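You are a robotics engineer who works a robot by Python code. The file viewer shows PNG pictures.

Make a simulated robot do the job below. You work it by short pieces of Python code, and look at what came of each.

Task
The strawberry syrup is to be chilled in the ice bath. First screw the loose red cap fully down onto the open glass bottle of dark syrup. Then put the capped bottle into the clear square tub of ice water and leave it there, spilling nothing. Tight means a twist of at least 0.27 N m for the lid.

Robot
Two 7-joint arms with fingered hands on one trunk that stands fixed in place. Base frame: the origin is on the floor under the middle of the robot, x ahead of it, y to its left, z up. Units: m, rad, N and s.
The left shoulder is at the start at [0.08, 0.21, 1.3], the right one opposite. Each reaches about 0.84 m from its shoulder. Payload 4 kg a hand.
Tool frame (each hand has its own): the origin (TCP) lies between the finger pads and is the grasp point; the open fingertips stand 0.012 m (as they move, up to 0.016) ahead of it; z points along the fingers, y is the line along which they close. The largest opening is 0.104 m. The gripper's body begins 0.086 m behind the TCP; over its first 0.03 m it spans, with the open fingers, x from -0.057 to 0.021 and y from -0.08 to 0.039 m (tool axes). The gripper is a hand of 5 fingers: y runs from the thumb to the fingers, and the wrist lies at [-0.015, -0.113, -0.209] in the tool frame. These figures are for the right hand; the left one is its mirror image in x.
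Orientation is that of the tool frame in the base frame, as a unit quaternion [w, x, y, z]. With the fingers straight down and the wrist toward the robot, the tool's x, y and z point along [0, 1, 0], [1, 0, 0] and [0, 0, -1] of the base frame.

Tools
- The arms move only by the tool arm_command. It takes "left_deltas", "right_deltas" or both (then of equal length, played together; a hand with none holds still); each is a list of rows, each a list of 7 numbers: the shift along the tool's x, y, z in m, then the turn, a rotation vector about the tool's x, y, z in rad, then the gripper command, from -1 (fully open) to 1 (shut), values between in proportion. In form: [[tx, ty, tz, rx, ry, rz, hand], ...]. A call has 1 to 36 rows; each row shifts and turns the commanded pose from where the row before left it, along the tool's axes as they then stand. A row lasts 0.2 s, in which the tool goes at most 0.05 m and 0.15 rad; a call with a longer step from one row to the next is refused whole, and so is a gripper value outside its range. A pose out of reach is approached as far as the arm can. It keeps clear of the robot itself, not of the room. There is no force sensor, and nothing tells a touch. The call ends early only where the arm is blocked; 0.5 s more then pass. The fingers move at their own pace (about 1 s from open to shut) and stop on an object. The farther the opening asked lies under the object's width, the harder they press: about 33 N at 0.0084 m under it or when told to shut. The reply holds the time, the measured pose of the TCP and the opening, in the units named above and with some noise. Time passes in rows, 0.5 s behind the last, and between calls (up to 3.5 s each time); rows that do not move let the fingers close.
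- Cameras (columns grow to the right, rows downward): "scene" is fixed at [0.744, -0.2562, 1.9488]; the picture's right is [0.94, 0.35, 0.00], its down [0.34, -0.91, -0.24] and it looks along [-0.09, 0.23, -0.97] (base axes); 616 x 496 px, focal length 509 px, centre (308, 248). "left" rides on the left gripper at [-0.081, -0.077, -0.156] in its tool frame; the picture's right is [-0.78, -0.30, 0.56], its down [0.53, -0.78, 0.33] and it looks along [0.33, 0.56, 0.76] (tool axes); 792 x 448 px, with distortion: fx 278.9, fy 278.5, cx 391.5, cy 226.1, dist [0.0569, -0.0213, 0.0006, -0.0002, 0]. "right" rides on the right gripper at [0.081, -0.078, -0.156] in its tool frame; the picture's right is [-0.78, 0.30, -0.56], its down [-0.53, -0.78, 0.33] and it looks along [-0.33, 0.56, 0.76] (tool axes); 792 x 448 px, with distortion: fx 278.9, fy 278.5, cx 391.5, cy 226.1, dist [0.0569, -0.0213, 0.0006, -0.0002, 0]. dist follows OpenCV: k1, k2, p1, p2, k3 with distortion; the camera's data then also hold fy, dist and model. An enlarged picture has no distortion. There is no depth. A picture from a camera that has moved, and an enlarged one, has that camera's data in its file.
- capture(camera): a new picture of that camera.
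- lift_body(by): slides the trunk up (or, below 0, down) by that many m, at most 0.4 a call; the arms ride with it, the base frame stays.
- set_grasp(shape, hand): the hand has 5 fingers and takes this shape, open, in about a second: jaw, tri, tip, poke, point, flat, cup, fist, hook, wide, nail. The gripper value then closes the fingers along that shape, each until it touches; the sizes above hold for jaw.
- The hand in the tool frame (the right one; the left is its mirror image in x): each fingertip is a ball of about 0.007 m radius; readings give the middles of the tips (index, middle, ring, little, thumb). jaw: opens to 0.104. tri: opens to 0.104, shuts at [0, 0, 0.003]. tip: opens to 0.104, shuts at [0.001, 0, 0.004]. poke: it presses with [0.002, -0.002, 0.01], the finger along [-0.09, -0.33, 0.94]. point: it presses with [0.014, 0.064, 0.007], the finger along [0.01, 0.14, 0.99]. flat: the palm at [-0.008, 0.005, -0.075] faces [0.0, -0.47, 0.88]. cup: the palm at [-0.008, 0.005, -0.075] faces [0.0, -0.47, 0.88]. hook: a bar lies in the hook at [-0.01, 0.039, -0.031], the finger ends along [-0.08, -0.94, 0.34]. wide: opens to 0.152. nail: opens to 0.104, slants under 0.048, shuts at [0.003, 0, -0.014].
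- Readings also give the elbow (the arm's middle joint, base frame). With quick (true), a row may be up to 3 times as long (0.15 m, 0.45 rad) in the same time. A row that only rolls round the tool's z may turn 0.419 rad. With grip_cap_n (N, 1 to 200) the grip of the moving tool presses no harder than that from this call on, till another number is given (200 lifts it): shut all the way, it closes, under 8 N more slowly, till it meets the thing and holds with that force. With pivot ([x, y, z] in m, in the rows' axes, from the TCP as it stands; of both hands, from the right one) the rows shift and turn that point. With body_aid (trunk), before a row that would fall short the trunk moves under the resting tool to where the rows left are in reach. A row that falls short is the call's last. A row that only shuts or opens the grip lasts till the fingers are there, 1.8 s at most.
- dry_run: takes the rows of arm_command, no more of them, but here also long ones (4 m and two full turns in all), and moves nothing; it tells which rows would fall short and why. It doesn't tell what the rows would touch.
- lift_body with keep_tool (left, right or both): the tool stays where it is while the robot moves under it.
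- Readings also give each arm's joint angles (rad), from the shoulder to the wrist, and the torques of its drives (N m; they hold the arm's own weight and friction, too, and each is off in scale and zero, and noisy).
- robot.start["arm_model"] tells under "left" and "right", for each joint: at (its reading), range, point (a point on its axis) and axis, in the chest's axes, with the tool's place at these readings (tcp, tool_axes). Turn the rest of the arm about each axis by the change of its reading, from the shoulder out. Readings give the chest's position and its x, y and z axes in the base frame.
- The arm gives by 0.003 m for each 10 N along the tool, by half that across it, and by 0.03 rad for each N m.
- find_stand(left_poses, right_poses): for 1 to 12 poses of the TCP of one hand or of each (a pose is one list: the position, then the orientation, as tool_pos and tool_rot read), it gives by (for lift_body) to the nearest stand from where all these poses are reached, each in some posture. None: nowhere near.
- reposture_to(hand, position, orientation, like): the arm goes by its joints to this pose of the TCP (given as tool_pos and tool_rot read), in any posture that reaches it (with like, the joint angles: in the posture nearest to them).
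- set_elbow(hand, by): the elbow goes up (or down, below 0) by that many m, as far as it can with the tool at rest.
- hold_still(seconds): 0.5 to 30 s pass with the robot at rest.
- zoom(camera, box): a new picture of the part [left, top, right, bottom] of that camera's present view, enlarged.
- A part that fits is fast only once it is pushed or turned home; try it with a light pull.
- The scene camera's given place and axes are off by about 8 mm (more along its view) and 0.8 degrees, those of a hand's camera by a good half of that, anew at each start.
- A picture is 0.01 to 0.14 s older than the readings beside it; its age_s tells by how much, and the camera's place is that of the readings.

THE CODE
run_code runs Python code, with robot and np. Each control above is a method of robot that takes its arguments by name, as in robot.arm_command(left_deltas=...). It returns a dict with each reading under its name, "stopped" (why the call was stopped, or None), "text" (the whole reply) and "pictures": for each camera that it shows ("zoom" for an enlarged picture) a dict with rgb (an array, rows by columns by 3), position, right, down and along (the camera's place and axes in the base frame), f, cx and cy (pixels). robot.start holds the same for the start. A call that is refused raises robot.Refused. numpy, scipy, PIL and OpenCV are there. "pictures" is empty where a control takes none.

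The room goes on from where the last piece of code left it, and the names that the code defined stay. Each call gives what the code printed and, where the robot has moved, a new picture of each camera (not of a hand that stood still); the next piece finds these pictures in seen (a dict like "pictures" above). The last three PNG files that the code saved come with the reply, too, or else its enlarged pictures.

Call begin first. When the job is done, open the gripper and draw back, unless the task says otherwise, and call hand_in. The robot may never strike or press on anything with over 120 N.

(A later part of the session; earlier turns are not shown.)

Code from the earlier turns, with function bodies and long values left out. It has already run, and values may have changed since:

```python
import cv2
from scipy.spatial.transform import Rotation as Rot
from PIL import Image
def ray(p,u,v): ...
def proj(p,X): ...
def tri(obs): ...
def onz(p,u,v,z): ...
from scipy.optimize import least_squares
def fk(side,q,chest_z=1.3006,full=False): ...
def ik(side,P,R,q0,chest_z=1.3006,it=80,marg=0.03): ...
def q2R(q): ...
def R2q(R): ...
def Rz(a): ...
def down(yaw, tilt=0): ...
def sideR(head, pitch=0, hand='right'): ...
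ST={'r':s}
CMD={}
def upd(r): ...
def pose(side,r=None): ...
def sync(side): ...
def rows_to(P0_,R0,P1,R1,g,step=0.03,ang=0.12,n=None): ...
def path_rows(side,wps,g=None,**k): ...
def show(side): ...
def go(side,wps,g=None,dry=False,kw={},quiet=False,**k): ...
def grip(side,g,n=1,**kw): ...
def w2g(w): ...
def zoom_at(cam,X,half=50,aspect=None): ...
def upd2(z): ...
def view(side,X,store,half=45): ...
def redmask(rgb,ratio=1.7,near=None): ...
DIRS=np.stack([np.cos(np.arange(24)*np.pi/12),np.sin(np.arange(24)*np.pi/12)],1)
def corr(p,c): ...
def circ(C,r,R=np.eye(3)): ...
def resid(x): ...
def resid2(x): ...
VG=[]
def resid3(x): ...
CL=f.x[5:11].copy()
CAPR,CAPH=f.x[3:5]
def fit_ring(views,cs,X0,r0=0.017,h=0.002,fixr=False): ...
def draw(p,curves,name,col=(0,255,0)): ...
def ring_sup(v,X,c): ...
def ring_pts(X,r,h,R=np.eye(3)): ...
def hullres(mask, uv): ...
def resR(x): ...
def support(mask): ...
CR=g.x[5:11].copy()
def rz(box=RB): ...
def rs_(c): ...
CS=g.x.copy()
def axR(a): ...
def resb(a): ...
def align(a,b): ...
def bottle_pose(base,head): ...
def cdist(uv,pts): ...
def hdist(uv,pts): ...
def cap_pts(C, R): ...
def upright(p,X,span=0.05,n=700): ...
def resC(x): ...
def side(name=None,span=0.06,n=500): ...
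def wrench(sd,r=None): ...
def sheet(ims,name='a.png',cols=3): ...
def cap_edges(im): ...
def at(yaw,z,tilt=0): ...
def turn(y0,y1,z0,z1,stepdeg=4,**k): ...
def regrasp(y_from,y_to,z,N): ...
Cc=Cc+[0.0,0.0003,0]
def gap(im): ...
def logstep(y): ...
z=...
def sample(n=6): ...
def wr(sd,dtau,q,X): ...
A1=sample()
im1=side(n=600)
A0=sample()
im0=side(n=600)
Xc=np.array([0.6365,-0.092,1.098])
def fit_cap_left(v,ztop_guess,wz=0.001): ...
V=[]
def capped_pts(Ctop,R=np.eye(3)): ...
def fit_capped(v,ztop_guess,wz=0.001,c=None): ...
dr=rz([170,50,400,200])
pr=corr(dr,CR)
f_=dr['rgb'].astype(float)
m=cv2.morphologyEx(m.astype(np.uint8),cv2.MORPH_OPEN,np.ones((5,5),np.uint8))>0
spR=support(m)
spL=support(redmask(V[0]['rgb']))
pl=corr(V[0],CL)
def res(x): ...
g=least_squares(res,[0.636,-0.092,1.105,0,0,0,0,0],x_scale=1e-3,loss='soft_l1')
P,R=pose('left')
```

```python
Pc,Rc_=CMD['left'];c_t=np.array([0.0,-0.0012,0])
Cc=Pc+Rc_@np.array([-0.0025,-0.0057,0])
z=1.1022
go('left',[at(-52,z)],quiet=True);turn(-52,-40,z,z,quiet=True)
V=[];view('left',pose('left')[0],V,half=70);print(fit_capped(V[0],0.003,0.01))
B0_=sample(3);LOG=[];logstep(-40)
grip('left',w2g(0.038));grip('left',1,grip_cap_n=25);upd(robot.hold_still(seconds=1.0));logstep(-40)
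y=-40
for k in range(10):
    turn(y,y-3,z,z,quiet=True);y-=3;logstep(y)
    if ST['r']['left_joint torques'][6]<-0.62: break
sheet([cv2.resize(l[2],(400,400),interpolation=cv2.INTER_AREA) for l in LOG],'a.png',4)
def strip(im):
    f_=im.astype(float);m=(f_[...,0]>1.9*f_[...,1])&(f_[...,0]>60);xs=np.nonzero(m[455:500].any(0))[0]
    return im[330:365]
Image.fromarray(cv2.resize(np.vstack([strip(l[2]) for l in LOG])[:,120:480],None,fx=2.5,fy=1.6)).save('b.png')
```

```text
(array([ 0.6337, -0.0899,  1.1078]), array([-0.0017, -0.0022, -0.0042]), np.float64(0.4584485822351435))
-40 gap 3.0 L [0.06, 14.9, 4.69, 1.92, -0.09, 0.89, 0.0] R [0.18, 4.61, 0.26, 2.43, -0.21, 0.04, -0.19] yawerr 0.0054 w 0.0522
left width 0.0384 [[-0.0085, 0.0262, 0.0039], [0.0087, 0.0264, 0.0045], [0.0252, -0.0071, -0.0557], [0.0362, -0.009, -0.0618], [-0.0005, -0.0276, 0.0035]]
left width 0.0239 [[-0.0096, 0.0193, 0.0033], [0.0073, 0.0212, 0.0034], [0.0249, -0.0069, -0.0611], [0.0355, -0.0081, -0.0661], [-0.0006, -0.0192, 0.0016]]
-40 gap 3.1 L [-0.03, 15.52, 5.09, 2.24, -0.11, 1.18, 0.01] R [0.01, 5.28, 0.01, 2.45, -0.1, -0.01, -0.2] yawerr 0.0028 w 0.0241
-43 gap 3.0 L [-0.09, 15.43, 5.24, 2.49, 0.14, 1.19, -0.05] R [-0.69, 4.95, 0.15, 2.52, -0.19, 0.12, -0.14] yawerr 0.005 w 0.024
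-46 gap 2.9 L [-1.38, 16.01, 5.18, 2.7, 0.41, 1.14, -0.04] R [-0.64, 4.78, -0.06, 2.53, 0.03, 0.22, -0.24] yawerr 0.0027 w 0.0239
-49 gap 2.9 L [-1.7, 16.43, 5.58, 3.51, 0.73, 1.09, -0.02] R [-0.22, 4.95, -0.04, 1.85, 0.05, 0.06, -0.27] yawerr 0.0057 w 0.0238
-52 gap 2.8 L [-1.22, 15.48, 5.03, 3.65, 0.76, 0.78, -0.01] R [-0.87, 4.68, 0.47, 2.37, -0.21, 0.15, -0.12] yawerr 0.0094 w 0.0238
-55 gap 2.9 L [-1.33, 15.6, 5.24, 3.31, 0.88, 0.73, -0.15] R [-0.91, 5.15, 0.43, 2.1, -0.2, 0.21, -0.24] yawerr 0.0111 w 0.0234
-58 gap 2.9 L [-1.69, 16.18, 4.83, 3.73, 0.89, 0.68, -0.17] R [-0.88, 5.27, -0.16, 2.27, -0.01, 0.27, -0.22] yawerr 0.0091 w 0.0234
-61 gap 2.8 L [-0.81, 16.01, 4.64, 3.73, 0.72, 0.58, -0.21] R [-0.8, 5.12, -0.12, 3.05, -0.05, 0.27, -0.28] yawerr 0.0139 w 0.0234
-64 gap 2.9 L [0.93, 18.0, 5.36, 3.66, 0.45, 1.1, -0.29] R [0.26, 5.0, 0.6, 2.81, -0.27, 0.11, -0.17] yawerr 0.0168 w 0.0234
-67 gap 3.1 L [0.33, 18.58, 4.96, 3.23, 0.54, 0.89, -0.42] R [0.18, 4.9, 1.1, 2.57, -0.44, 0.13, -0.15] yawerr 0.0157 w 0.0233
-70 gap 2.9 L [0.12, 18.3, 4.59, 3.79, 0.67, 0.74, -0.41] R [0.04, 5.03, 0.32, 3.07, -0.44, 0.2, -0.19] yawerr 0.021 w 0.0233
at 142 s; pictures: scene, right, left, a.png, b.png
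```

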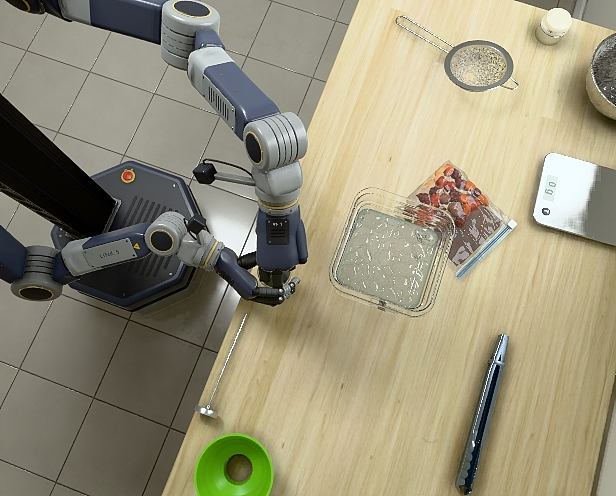

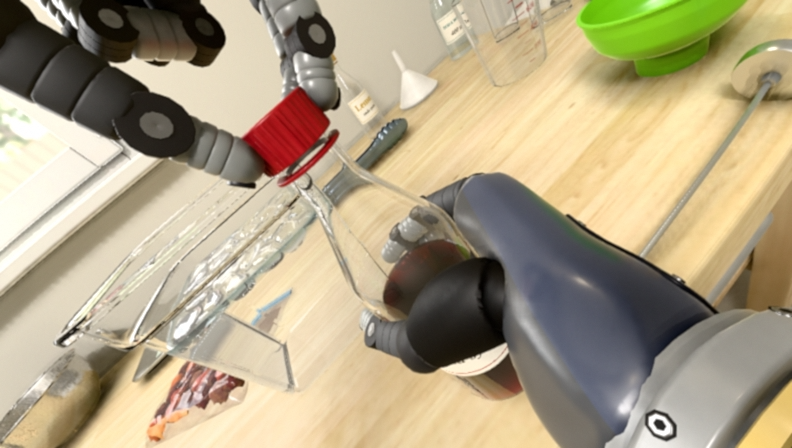

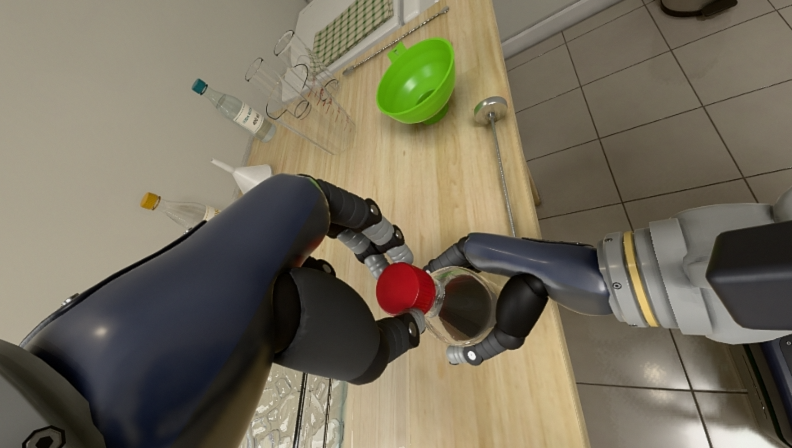

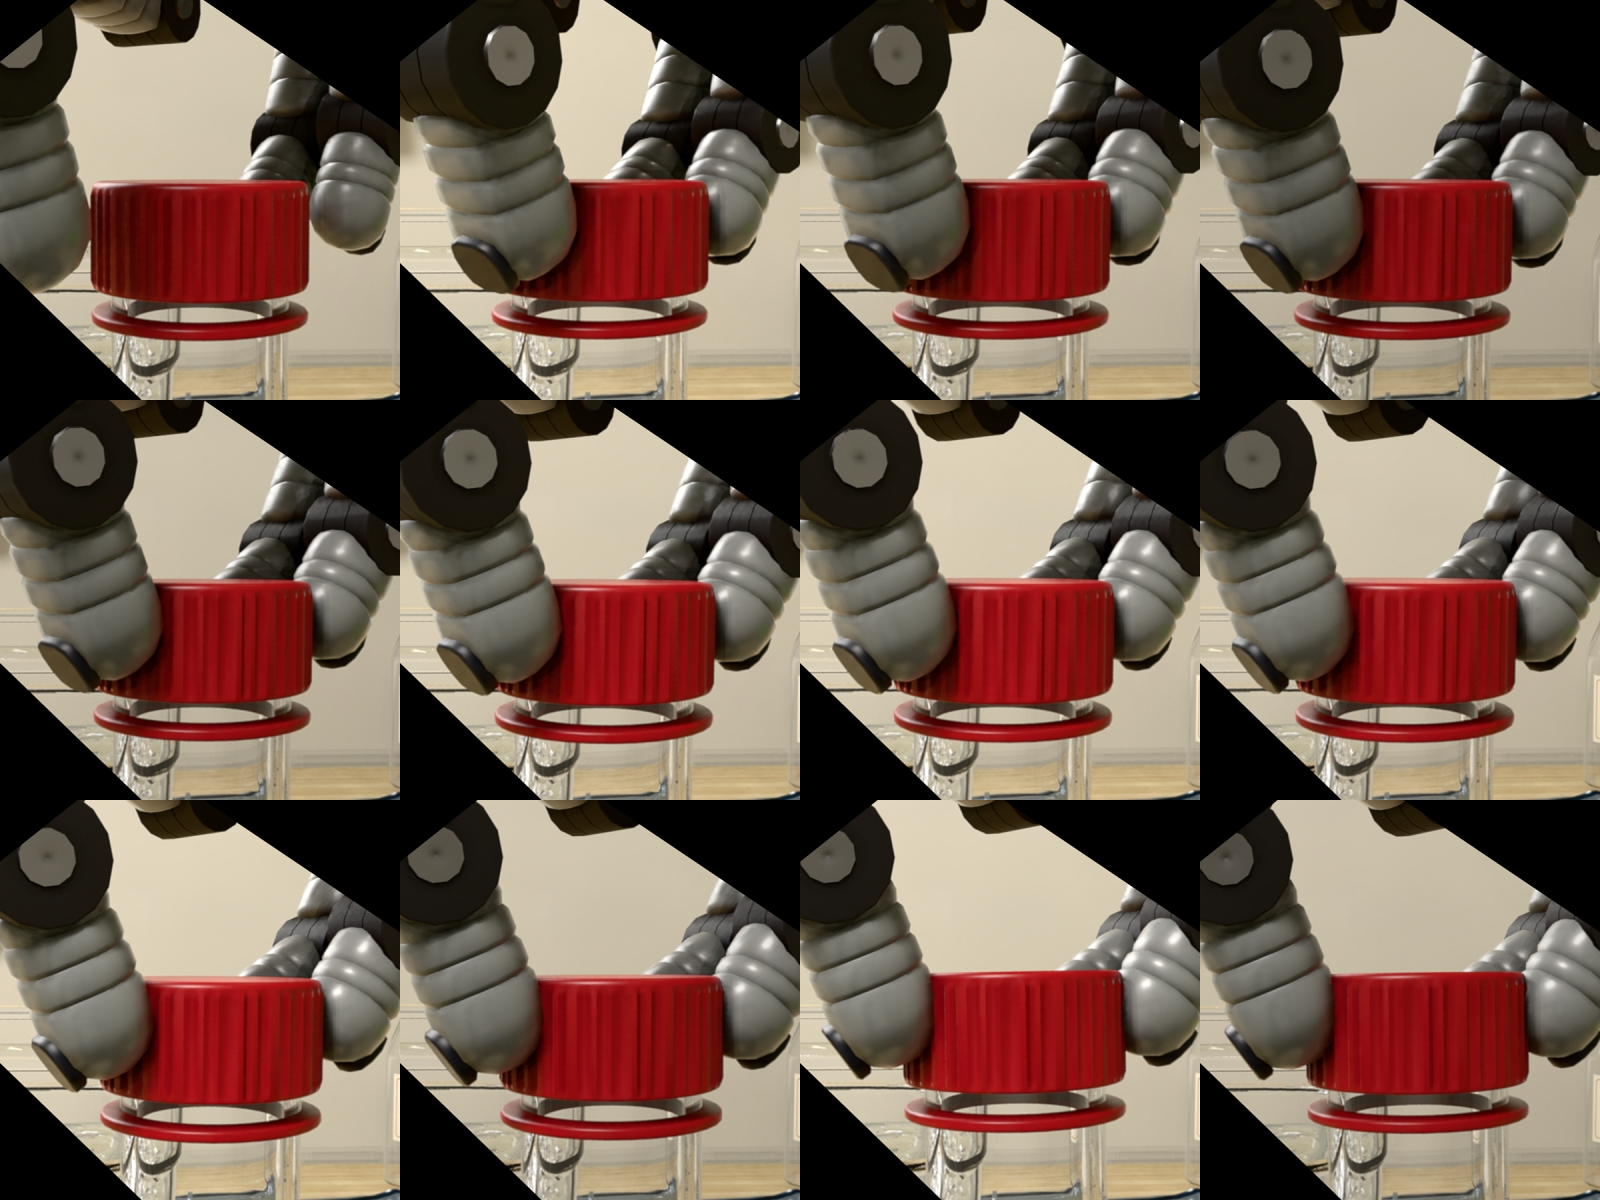

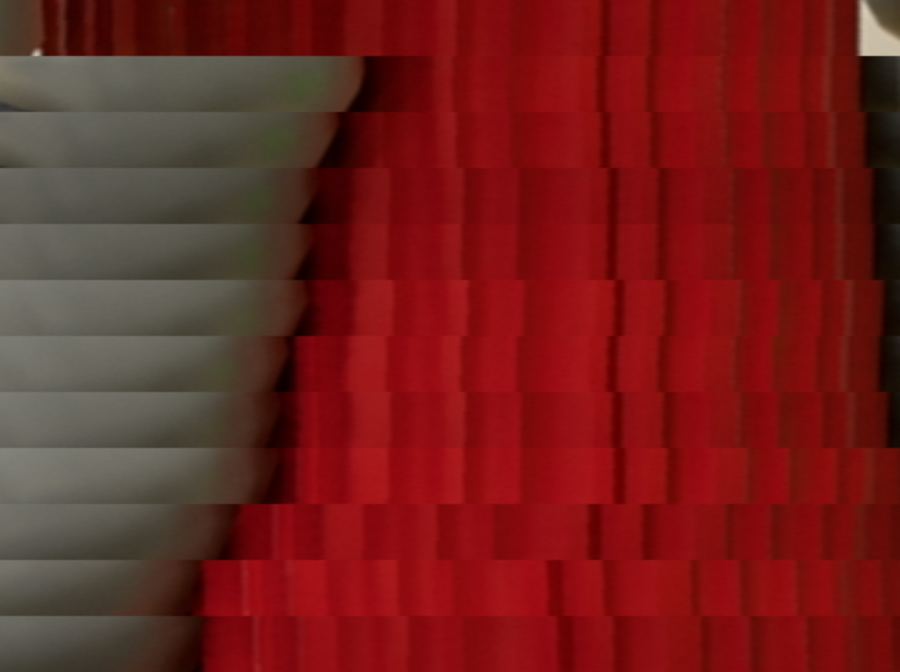

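```python
grip('left',w2g(0.06));im_a=side(n=500)
go('left',[at(-70,1.135),at(-40,1.15)],step=0.012)
im_b=side(n=500)
Pr,Rr_=CMD['right']
go('right',[(Pr+[0,0,0.003],Rr_)],quiet=True)
grip('right',1,grip_cap_n=8)
grip('right',w2g(0.062));grip('right',w2g(0.08));grip('right',-1);show('right')
im_c=side(n=500);sheet([im_a,im_b,im_c]);print(gap(im_a),gap(im_b),gap(im_c))
```

```text
left width 0.061 [[-0.009, 0.037, 0.0042], [0.0091, 0.0371, 0.0041], [0.025, -0.0062, -0.056], [0.0364, -0.0089, -0.0619], [0.0001, -0.0378, 0.0033]]
left pos [ 0.6348 -0.0895  1.1526] err [0.0019 0.0022 0.0026] roterr [-0.0053  0.0019  0.0036] w 0.061 
  q [-0.065, 1.677, -1.103, 0.78, 1.229, -1.326, 0.119] tau [-0.16, 14.72, 4.22, 1.85, -0.05, 0.94, -0.04] elbow [0.379, 0.2075, 1.2403] chest 1.2184 t 146.3
right width 0.0367 [[0.0059, 0.0223, 0.003], [-0.0111, 0.0221, 0.0031], [-0.0279, 0.0255, -0.0009], [-0.0418, 0.0316, -0.0127], [0.0001, -0.0263, 0.0022]]
right width 0.061 [[0.0067, 0.0389, 0.0046], [-0.0109, 0.038, 0.0044], [-0.0269, 0.0389, -0.0005], [-0.042, 0.0403, -0.0117], [0.0, -0.039, 0.0026]]
right width 0.0777 [[0.0061, 0.0454, 0.0037], [-0.0114, 0.0461, 0.0042], [-0.0284, 0.0475, -0.0006], [-0.0421, 0.0489, -0.0152], [0.0005, -0.0479, 0.0027]]
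right width 0.1012 [[0.006, 0.0584, 0.0031], [-0.011, 0.0594, 0.0038], [-0.0282, 0.0601, 0.0002], [-0.0429, 0.0559, -0.0175], [-0.0006, -0.06, 0.0014]]
right pos [ 0.658  -0.0764  0.9918] err [-0.0009  0.0014  0.0008] roterr [-0.0019  0.0039  0.0005] w 0.1012 
  q [0.22, 0.405, -0.712, 1.543, -0.635, -0.763, 2.243] tau [-0.65, 6.1, 0.43, 3.92, -0.76, 0.69, -0.07] elbow [0.1801, -0.2435, 0.936] chest 1.2182 t 151.3
3.0 3.0 2.88
at 151 s; pictures: scene, right, left, a.png
```

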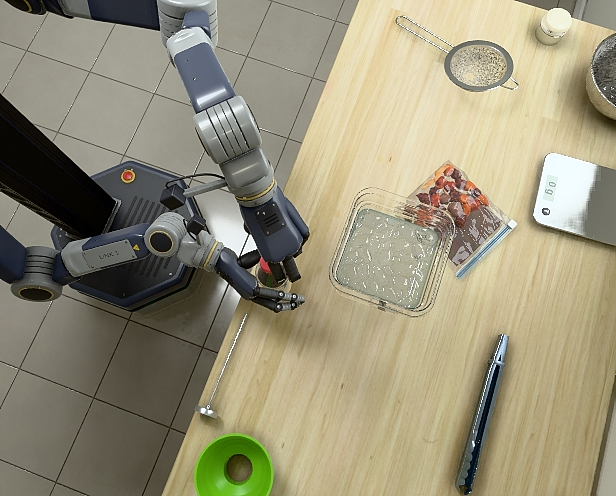

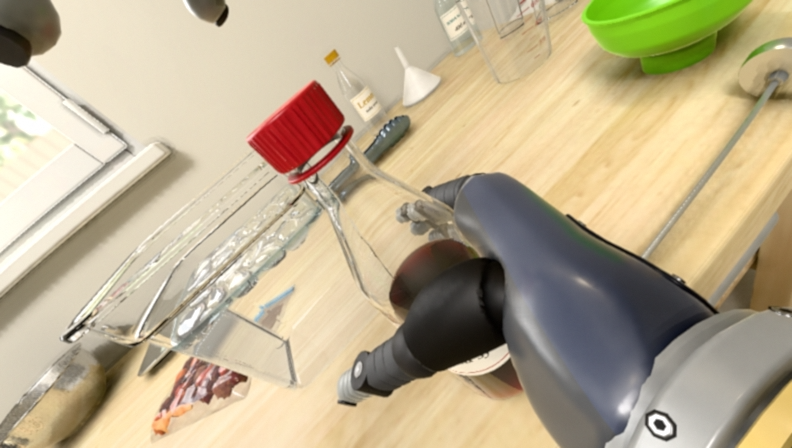

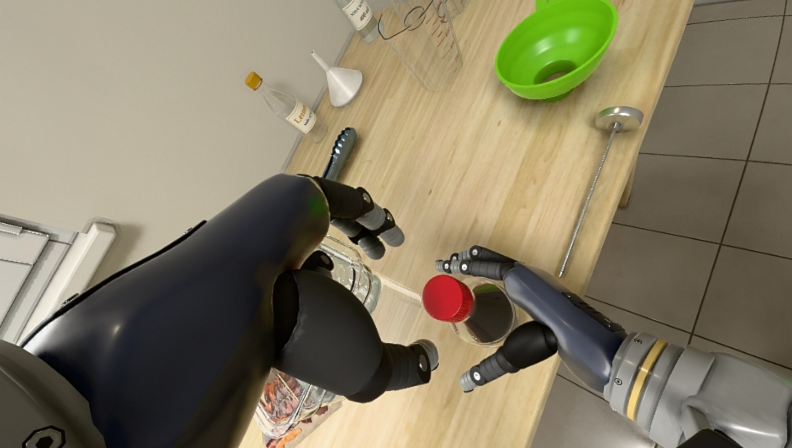

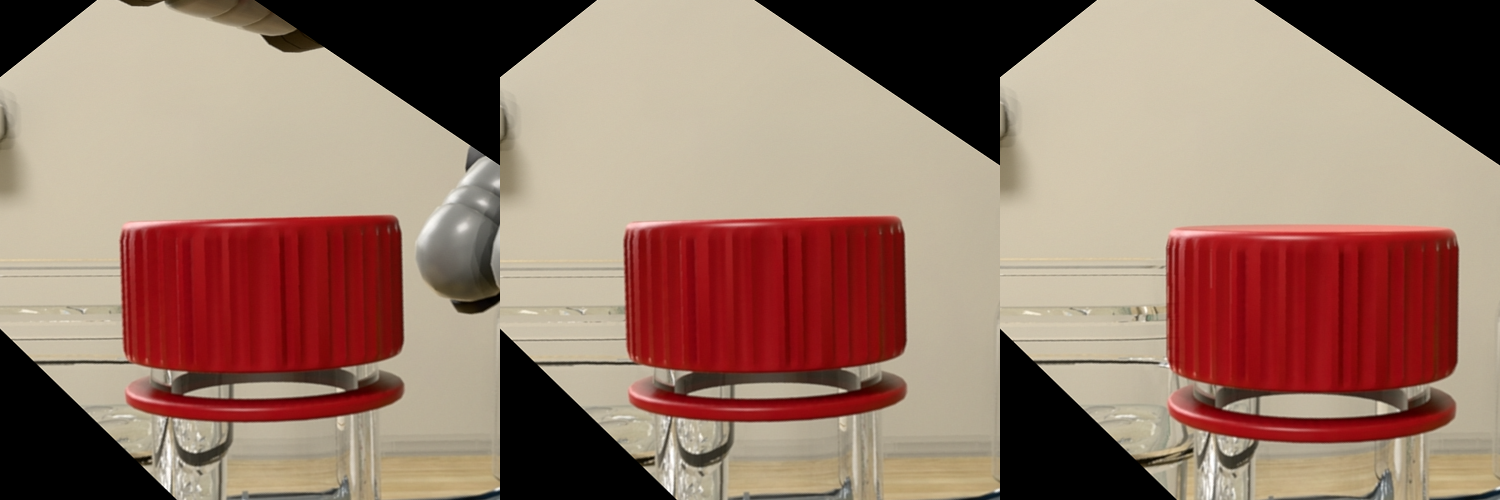

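```python
Pr,Rr_=CMD['right'];h35=np.array([np.cos(np.radians(35)),np.sin(np.radians(35)),0])
go('right',[(Pr-0.12*h35+[0,0,0.01],Rr_)],step=0.012)
V=[];view('left',np.array([0.627,-0.095,1.1]),V,half=50);print(fit_capped(V[0],-0.047,0.01))
go('left',[([0.62,-0.07,1.2],down(25))],step=0.02)
view('left',np.array([0.627,-0.095,1.1]),V,half=50);print(fit_capped(V[1],-0.095,0.01))
TUB=np.array([0.817,-0.003,1.06])
tl=zoom_at('left',TUB,half=110);ts=zoom_at('scene',TUB,half=80);tr=zoom_at('right',TUB-[0,0,0.05],half=130)
```

```text
right pos [ 0.5614 -0.1453  1.0045] err [0.0008 0.0014 0.0035] roterr [-0.0019  0.0039  0.0005] w 0.1012 
  q [0.483, -0.012, -0.653, 1.962, -0.393, -0.637, 1.719] tau [0.06, 3.87, -0.26, 4.25, -0.35, 1.02, -0.05] elbow [0.0569, -0.2128, 0.9177] chest 1.2177 t 153.9
(array([ 0.6267, -0.0952,  1.1082]), array([-0.009 , -0.0028,  0.0449]), np.float64(0.44689206904579976))
left pos [ 0.6208 -0.0704  1.2037] err [ 0.0008 -0.0004  0.0037] roterr [-0.0026 -0.0078  0.0028] w 0.061 
  q [-0.328, 1.864, -1.33, 0.585, 0.887, -1.752, 1.199] tau [-0.15, 15.2, 2.47, 0.58, -0.72, 0.33, -0.05] elbow [0.3598, 0.1337, 1.303] chest 1.2197 t 156.3
(array([ 0.6268, -0.0977,  1.107 ]), array([-0.0267, -0.0068,  0.0968]), np.float64(0.20709342925088697))
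at 156 s; pictures: scene, right, left, 300_zoom.png, 302_zoom.png, 304_zoom.png
```

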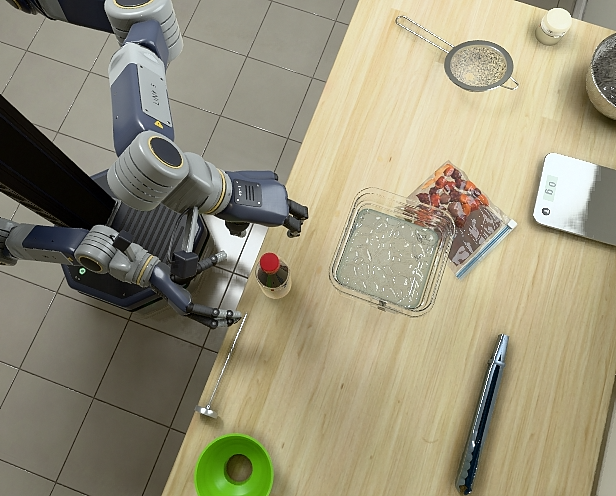

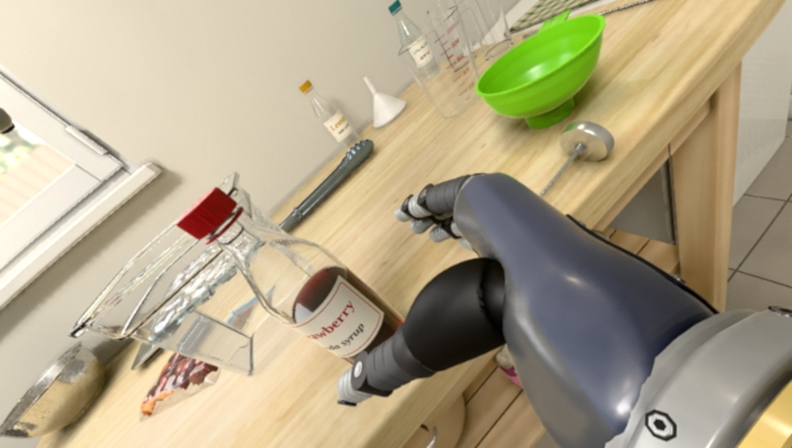

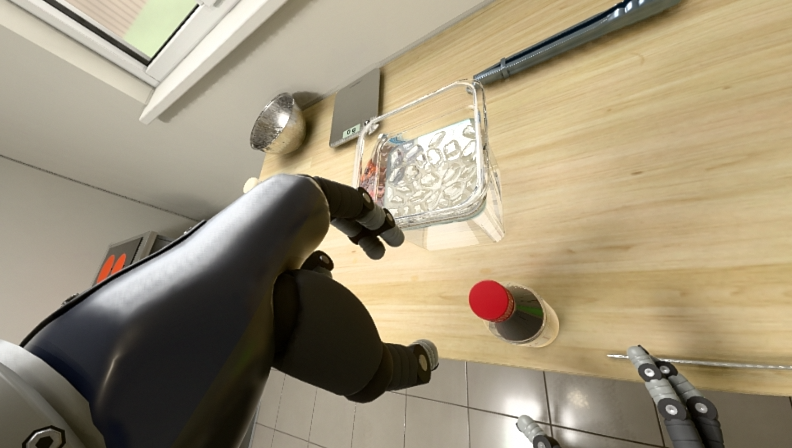

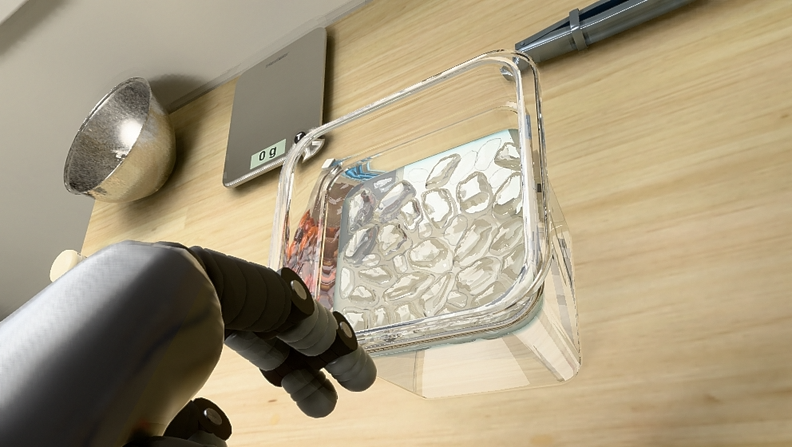

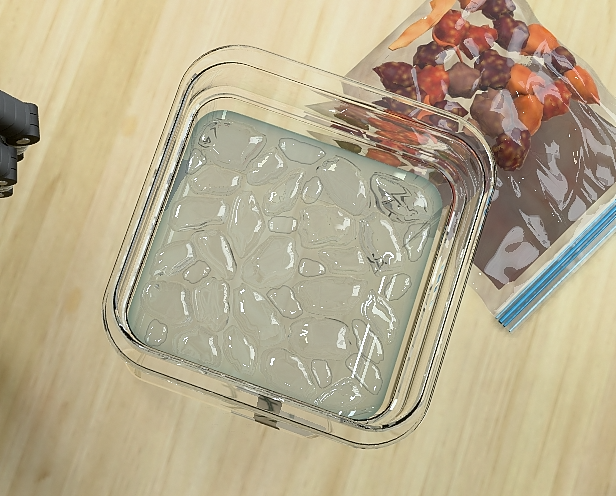

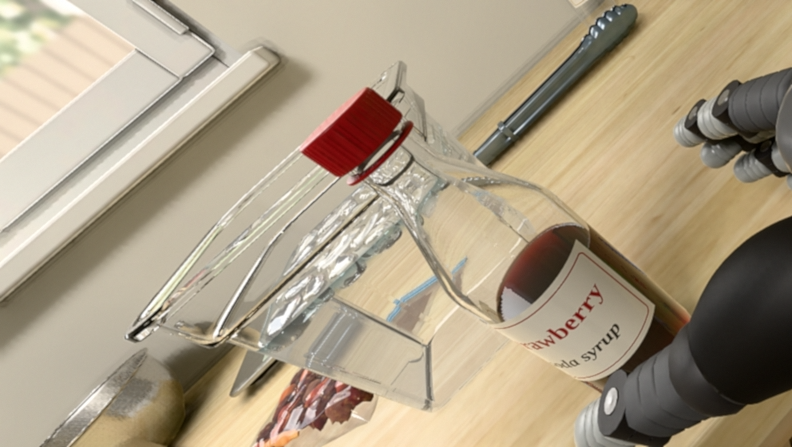

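```python
def rsq(cx,cy,z,a,b,r,yaw):
    pts=[]
    for k,(sx,sy) in enumerate(((1,1),(-1,1),(-1,-1),(1,-1))):
        for t in np.linspace(k*np.pi/2,(k+1)*np.pi/2,12): pts.append([sx*(a-r)+r*np.cos(t),sy*(b-r)+r*np.sin(t),0])
    return np.array(pts)@Rz(yaw).T+[cx,cy,z]
ps=[(103,310),(108,340),(135,368),(250,411),(360,448),(395,441),(422,415),(462,290),(496,180),(490,148),(462,121),(350,82),(240,45),(205,53),(182,80),(140,200)]
pl_=[(280,185),(290,150),(315,129),(400,92),(490,52),(520,52),(538,75),(548,180),(552,250),(540,285),(510,309),(440,322),(274,250)]
def rt_(x):
    X=rsq(x[0],x[1],x[2],x[3],x[4],x[5],x[6]*100);return np.r_[cdist(proj(corr(ts,CS),X),ps),cdist(proj(corr(tl,CL),X),pl_)]
g=least_squares(rt_,[0.817,-0.003,1.087,0.095,0.095,0.025,0],x_scale=1e-3,loss='soft_l1');TB=g.x;print(TB,np.abs(g.fun).mean())
print('floor edge',[onz(corr(tl,CL),u,v,0.9) for u,v in[(581,370),(565,381),(500,390),(430,398)]])
cv_=[rsq(*TB[:6],TB[6]*100),rsq(TB[0],TB[1],0.9,0.075,0.075,0.015,TB[6]*100)]
draw(corr(tl,CL),cv_,'a.png');draw(corr(tr,CR),cv_,'b.png')
def tilted(yaw,tau,phi): return down(yaw,tau)@Rot.from_rotvec([0,-np.radians(phi),0]).as_matrix()
q0=np.array(ST['r']['left_joint angles'])
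for tau,phi in((5,22),(5,26),(8,22),(4,30)):
    for yaw in(10,18,25):
        R=tilted(yaw,tau,phi);W=np.array([0.80,0.005,1.10])+R@np.array([0.015,-0.1145,-0.2085])
        q,e=ik('left',np.array([0.80,0.005,1.10]),R,q0,1.27)
        print(tau,phi,yaw,'wrist',W,round(np.linalg.norm(W-[0.08,0.21,1.27]),4),q,round(e,4))
```

```text
[ 0.8217  0.0033  1.0819  0.0944  0.1022  0.0331 -0.0017] 1.6808228551212319
floor edge [array([ 0.7559, -0.0717,  0.9   ]), array([ 0.7484, -0.0589,  0.9   ]), array([ 0.7472, -0.0054,  0.9   ]), array([0.7474, 0.0601, 0.9   ])]
5 22 10 wrist [0.6556 0.073  1.277 ] 0.5917 [-0.1334  1.5375 -1.1382  0.2202  1.056  -0.8174  0.6541] 0.0001
5 22 18 wrist [0.6475 0.0522 1.277 ] 0.5891 [-0.1448  1.5362 -1.2107  0.2689  0.9366 -0.8553  0.9225] 0.0001
5 22 25 wrist [0.6429 0.0333 1.277 ] 0.59 [-0.1824  1.5449 -1.261   0.2543  0.8579 -0.8976  1.1104] 0.0001
5 26 10 wrist [0.6539 0.0857 1.2702] 0.5872 [-0.0785  1.5061 -1.1165  0.2991  1.0793 -0.792   0.6724] 0.0002
5 26 18 wrist [0.6441 0.0646 1.2702] 0.5825 [-0.0814  1.5043 -1.1951  0.3661  0.9409 -0.8254  0.9646] 0.0
5 26 25 wrist [0.638  0.0452 1.2702] 0.5818 [-0.1066  1.512  -1.2518  0.3789  0.8453 -0.872   1.178 ] 0.0002
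8 22 10 wrist [0.6466 0.0714 1.2699] 0.5833 [-0.0754  1.5043 -1.1837  0.3548  0.9978 -0.7917  0.755 ] 0.0001
8 22 18 wrist [0.6389 0.0494 1.2699] 0.5815 [-0.0989  1.5119 -1.2528  0.38    0.8751 -0.8392  1.0155] 0.0
8 22 25 wrist [0.6347 0.0294 1.2699] 0.5833 [-0.141   1.5237 -1.3022  0.359   0.7964 -0.8923  1.1998] 0.0002
4 30 10 wrist [0.6553 0.0985 1.2647] 0.586 [-0.052   1.4874 -1.0773  0.3157  1.1268 -0.7735  0.6461] 0.0
4 30 18 wrist [0.6437 0.0775 1.2647] 0.5791 [-0.0414  1.4803 -1.1652  0.4113  0.9688 -0.7968  0.9681] 0.0001
4 30 25 wrist [0.636  0.0579 1.2647] 0.5765 [-0.0567  1.4862 -1.2277  0.4454  0.8554 -0.8405  1.2057] 0.0002
at 156 s; pictures: a.png, b.png
```

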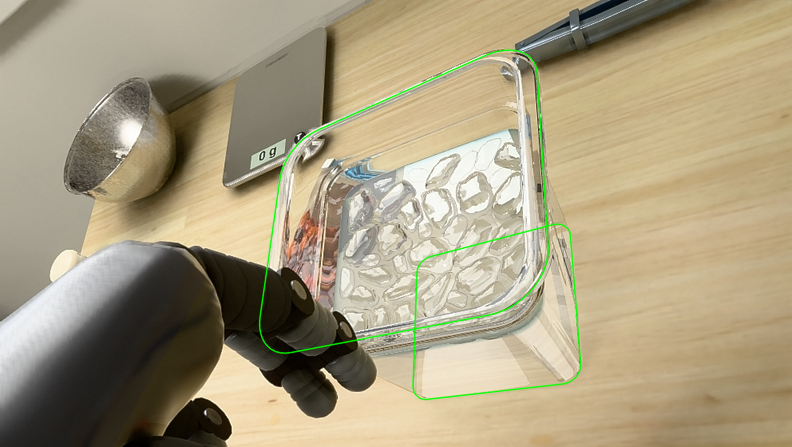

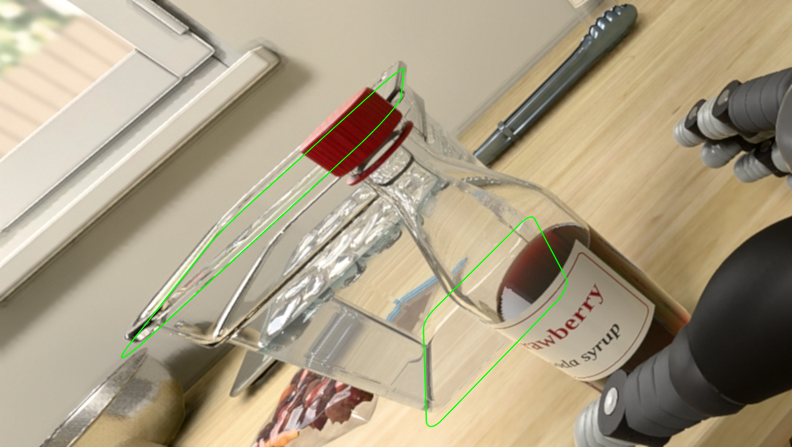

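```python
Rg=tilted(20,5,26)
tips_t=np.array([[-0.0087,0.0195,0.0037],[0.0087,0.0195,0.0037],[0,-0.0215,0.003]]);tw=tips_t@Rg.T;print(tw)
cen_t=np.array([0,-0.0012,0.0033]);off=Rg@cen_t;off[2]=(tw[:,2].max()+tw[:,2].min())/2
CB=np.array([0.627,-0.097,1.0965]);Pg=CB-off;print(Pg)
sync('left')
go('left',[(Pg+[0,0,0.05],Rg),(Pg+[0,0,0.02],Rg)],step=0.015,ang=0.08)
V=[];view('left',CB,V,half=60);print(fit_capped(V[0],1.1055-pose('left')[0][2],0.001))
go('left',[(Pg,Rg)],step=0.006)
view('left',CB,V,half=60);print(fit_capped(V[1],1.1055-pose('left')[0][2],0.001))
dr=zoom_at('right',CB,half=50);Image.fromarray(upright(corr(dr,CR),CB,0.09,600)).save('a.png')
Image.fromarray(V[1]['rgb']).save('b.png')
```

```text
[[ 0.0214 -0.0022  0.0022]
 [ 0.0167  0.0127 -0.0054]
 [-0.0195 -0.0085 -0.0046]]
[ 0.6274 -0.0953  1.0981]
left pos [ 0.6272 -0.094   1.1168] err [-0.0002  0.0013 -0.0013] roterr [0.0014 0.0055 0.0012] w 0.061 
  q [0.031, 1.569, -1.309, 1.236, 0.756, -1.377, 1.66] tau [0.23, 13.41, 5.16, 1.37, -0.87, 0.56, 0.03] elbow [0.3808, 0.2385, 1.2145] chest 1.2203 t 158.6
(array([ 0.6262, -0.0965,  1.1064]), array([ 0.0026, -0.0026,  0.01  ]), np.float64(0.3665966123184188))
left pos [ 0.6277 -0.0931  1.0963] err [ 0.0003  0.0022 -0.0018] roterr [0.0006 0.0084 0.0021] w 0.061 
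  q [0.038, 1.527, -1.326, 1.25, 0.723, -1.354, 1.679] tau [0.09, 13.91, 5.34, 1.38, -0.76, 0.46, -0.03] elbow [0.3779, 0.2402, 1.2006] chest 1.22 t 159.8
(array([ 0.6279, -0.0968,  1.1058]), array([-0.0073, -0.0003, -0.0071]), np.float64(0.6471263641676539))
at 160 s; pictures: scene, left, a.png, b.png
```

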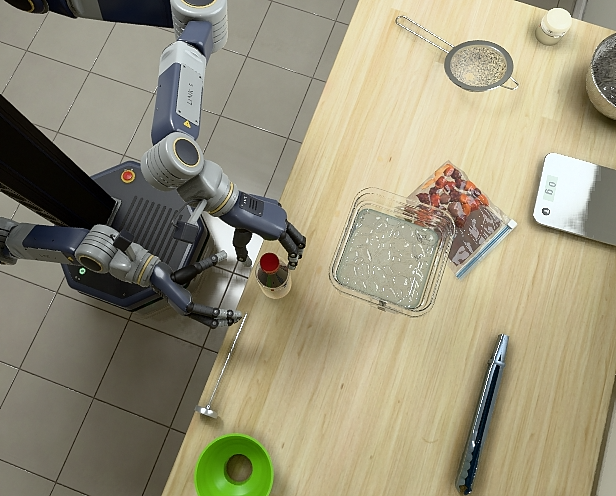

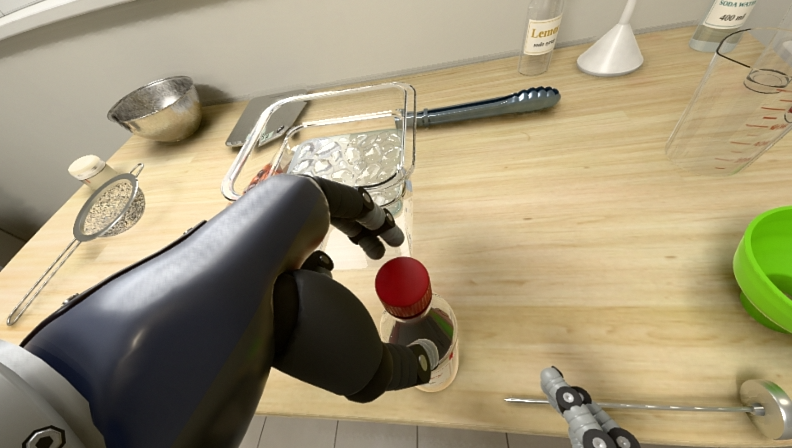

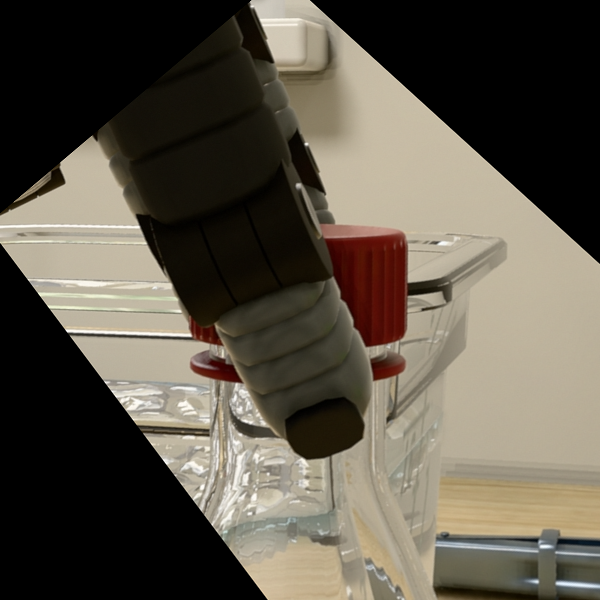

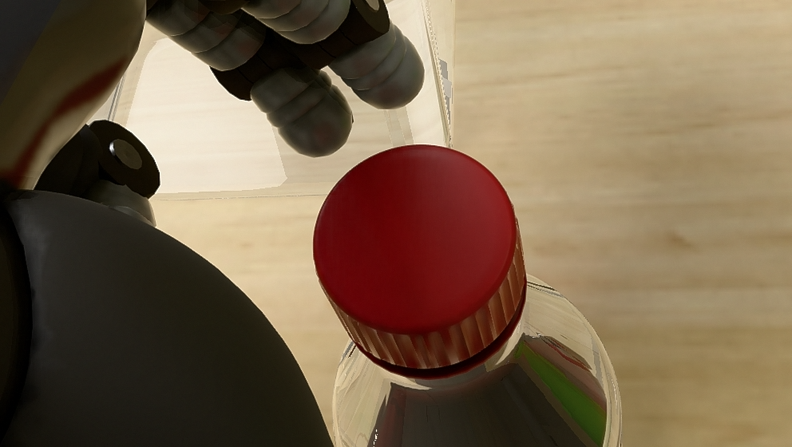

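```python
Pg2=Pg+[-0.0003,-0.0018,0.0016]
go('left',[(Pg2,Rg)])
grip('left',w2g(0.04))
ims=[];dr=zoom_at('right',CB,half=50);ims.append(upright(corr(dr,CR),CB,0.08,500))
grip('left',1,grip_cap_n=10)
dr=zoom_at('right',CB,half=50);ims.append(upright(corr(dr,CR),CB,0.08,500))
grip('left',1,grip_cap_n=25);r=upd(robot.hold_still(seconds=1.5));show('left');print(r['left_fingertips'])
dr=zoom_at('right',CB,half=50);ims.append(upright(corr(dr,CR),CB,0.08,500));sheet(ims)
V=[];view('left',CB,V,half=60);Image.fromarray(V[0]['rgb']).save('b.png')
```

```text
left pos [ 0.6281 -0.0955  1.0986] err [ 0.001   0.0016 -0.0011] roterr [0.0006 0.0084 0.0021] w 0.061 
  q [0.031, 1.529, -1.325, 1.244, 0.723, -1.358, 1.679] tau [-0.02, 13.85, 5.36, 0.99, -0.81, 0.49, -0.03] elbow [0.3789, 0.2427, 1.2065] chest 1.22 t 160.2
left width 0.0408 [[-0.0085, 0.0265, 0.0034], [0.0091, 0.0268, 0.0044], [0.025, -0.0076, -0.0555], [0.0374, -0.0084, -0.0613], [0.0003, -0.0265, 0.0014]]
left width 0.025 [[-0.0085, 0.02, 0.004], [0.0086, 0.0194, 0.0041], [0.0247, -0.0068, -0.0607], [0.0361, -0.0084, -0.0663], [-0.0004, -0.0212, 0.0037]]
left width 0.0217 [[-0.0085, 0.0202, 0.0042], [0.0086, 0.0194, 0.0041], [0.025, -0.0047, -0.0653], [0.0372, -0.0062, -0.0696], [0.0004, -0.0205, 0.0032]]
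left pos [ 0.6282 -0.0951  1.0987] err [ 0.0011  0.002  -0.001 ] roterr [0.0007 0.0088 0.0033] w 0.0216 
  q [0.031, 1.531, -1.325, 1.244, 0.723, -1.358, 1.677] tau [-0.38, 13.71, 5.64, 1.49, -0.8, 0.69, 0.05] elbow [0.3789, 0.2427, 1.2065] chest 1.22 t 165.2
[[-0.0085, 0.0202, 0.0042], [0.0086, 0.0194, 0.0041], [0.0246, -0.004, -0.0642], [0.0377, -0.0042, -0.0702], [0.0004, -0.0205, 0.0032]]
at 165 s; pictures: scene, left, a.png, b.png
```

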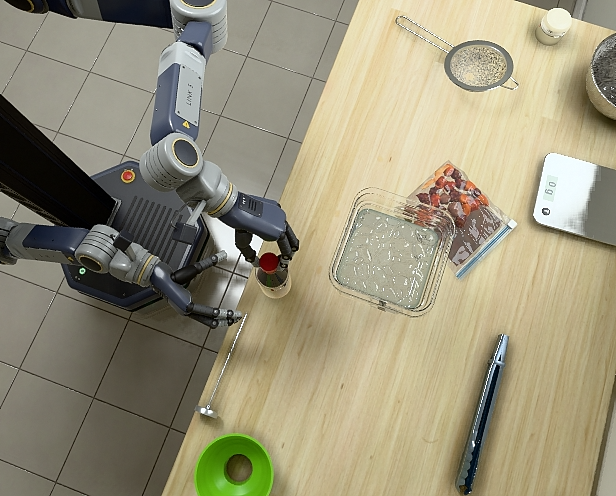

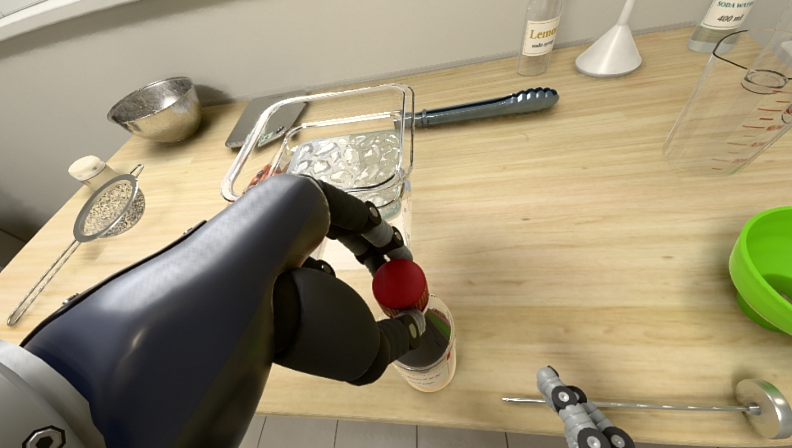

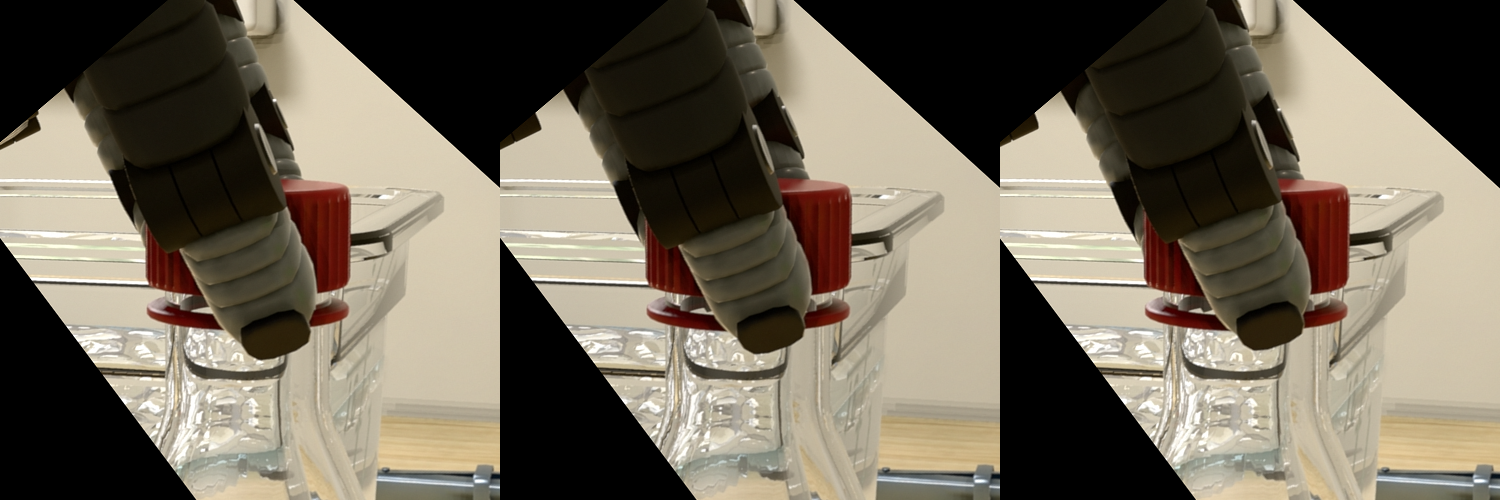

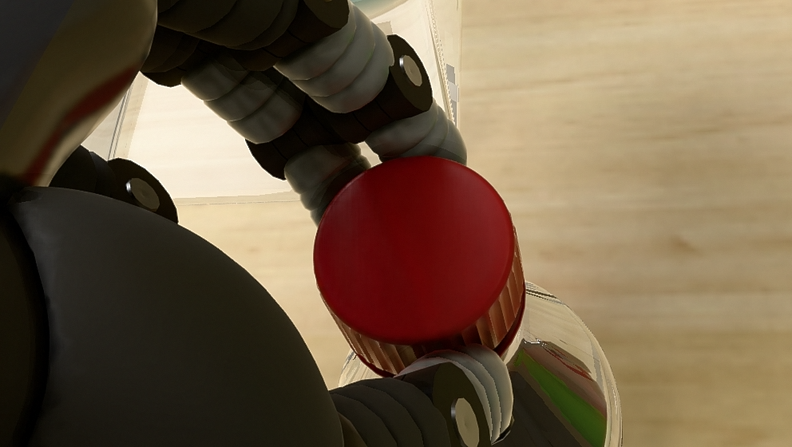

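```python
def lz(): 
    d=dict(robot.zoom(camera='left',box=[310,240,530,400])['pictures']['zoom']);d['tool']=pose('left');return d
def capstat(d):
    m=redmask(d['rgb']);ys,xs=np.nonzero(m);return np.round([xs.mean(),ys.mean(),xs.min(),xs.max(),ys.min(),m.sum()],1)
L0=lz();print(capstat(L0))
go('left',[(Pg2+[0,0,0.014],Rg)],step=0.003)
L1=lz();print(capstat(L1),ST['r']['left_fingertips'])
r=upd(robot.hold_still(seconds=5));L2=lz();print(capstat(L2),r['left_fingertips']);show('left')
sheet([L0['rgb'][:,100:700],L1['rgb'][:,100:700],L2['rgb'][:,100:700]],'a.png')
dr=zoom_at('right',CB-[0,0,0.08],half=130);Image.fromarray(upright(corr(dr,CR),CB-[0,0,0.08],0.28,700)).save('b.png')
```

```text
[  341.1   131.9   262.    421.     52.  19644. ]
left pos [ 0.6266 -0.096   1.1118] err [-0.0005  0.0011 -0.0019] roterr [0.0019 0.0104 0.0031] w 0.021 
  q [0.024, 1.553, -1.3, 1.234, 0.74, -1.382, 1.658] tau [-0.2, 16.3, 6.94, 1.42, -1.46, 1.26, 0.14] elbow [0.3789, 0.24, 1.2062] chest 1.2202 t 166.6
[  341.8   133.9   262.    422.     55.  19513. ] [[-0.0073, 0.0189, 0.0038], [0.0086, 0.0194, 0.0041], [0.0246, -0.004, -0.0642], [0.0377, -0.0042, -0.0702], [0.0004, -0.0205, 0.0032]]
[  340.7   134.9   261.    421.     57.  19460. ] [[-0.0098, 0.0194, 0.004], [0.0086, 0.0194, 0.0041], [0.0248, -0.0044, -0.0651], [0.0377, -0.0042, -0.0702], [0.001, -0.0202, 0.0034]]
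left pos [ 0.6267 -0.0961  1.1117] err [-0.0004  0.001  -0.002 ] roterr [0.0007 0.0088 0.0033] w 0.0205 
  q [0.024, 1.553, -1.3, 1.236, 0.738, -1.381, 1.658] tau [0.04, 16.26, 7.09, 1.57, -1.44, 1.16, 0.14] elbow [0.3789, 0.24, 1.2062] chest 1.2202 t 171.6
at 172 s; pictures: scene, left, a.png, b.png
```

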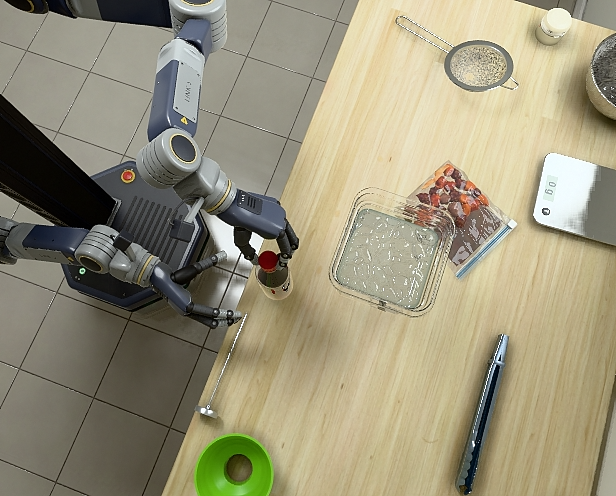

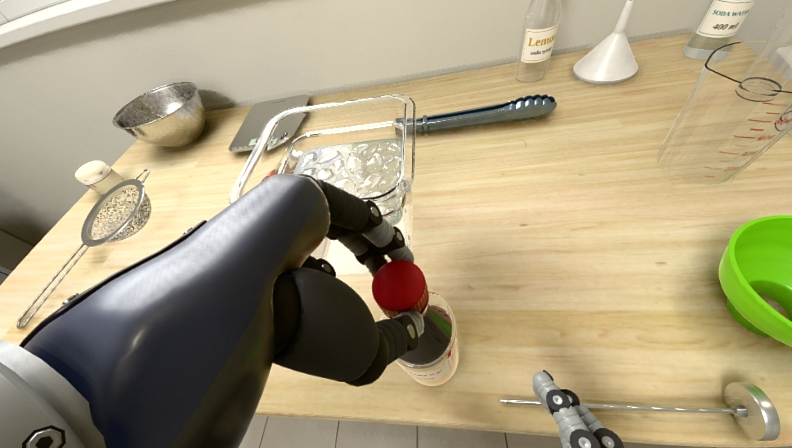

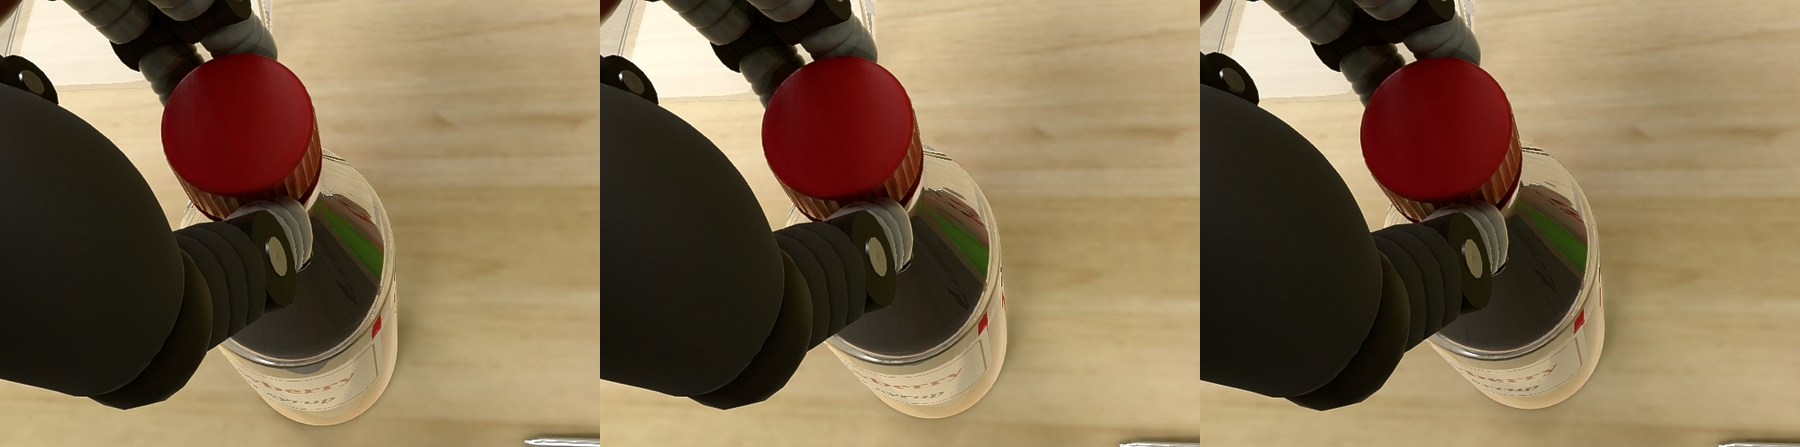

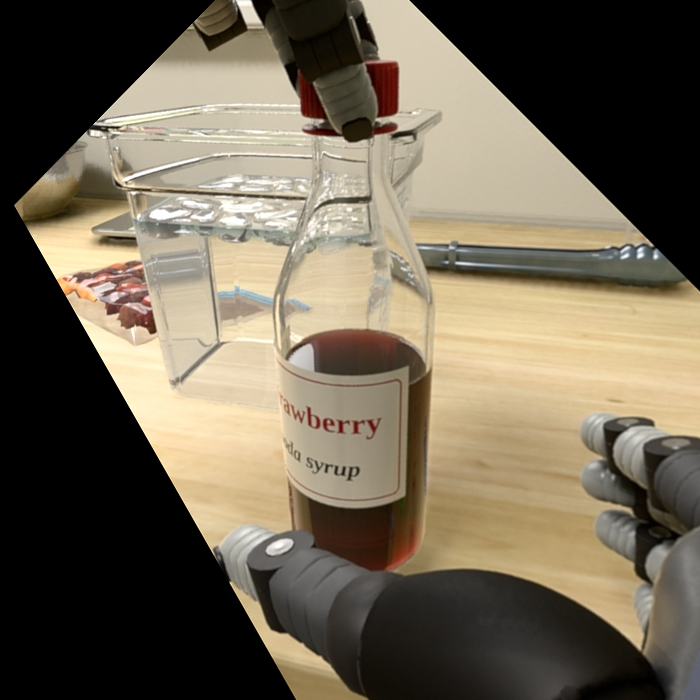

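```python
Ls=[L2]
for k in range(3):
    r=upd(robot.hold_still(seconds=5));Ls.append(lz());print(r['clock'],capstat(Ls[-1]),r['left_grip_width'],r['left_fingertips'][:2],r['left_fingertips'][4])
sheet([l['rgb'][:,150:600] for l in Ls],'a.png',4)
```

```text
176.6 [  342.4   133.9   263.    423.     56.  19431. ] 0.0205 [[-0.0098, 0.0194, 0.004], [0.0091, 0.0184, 0.0039]] [-0.0002, -0.0195, 0.0032]
181.6 [  344.9   133.8   265.    426.     55.  19509. ] 0.0202 [[-0.0098, 0.0194, 0.004], [0.0075, 0.018, 0.0037]] [-0.0014, -0.0198, 0.0031]
186.6 [  340.4   135.7   260.    420.     58.  19391. ] 0.0207 [[-0.0095, 0.0186, 0.0034], [0.0088, 0.0188, 0.0046]] [0.0007, -0.0199, 0.0027]
at 187 s; pictures: scene, a.png
```

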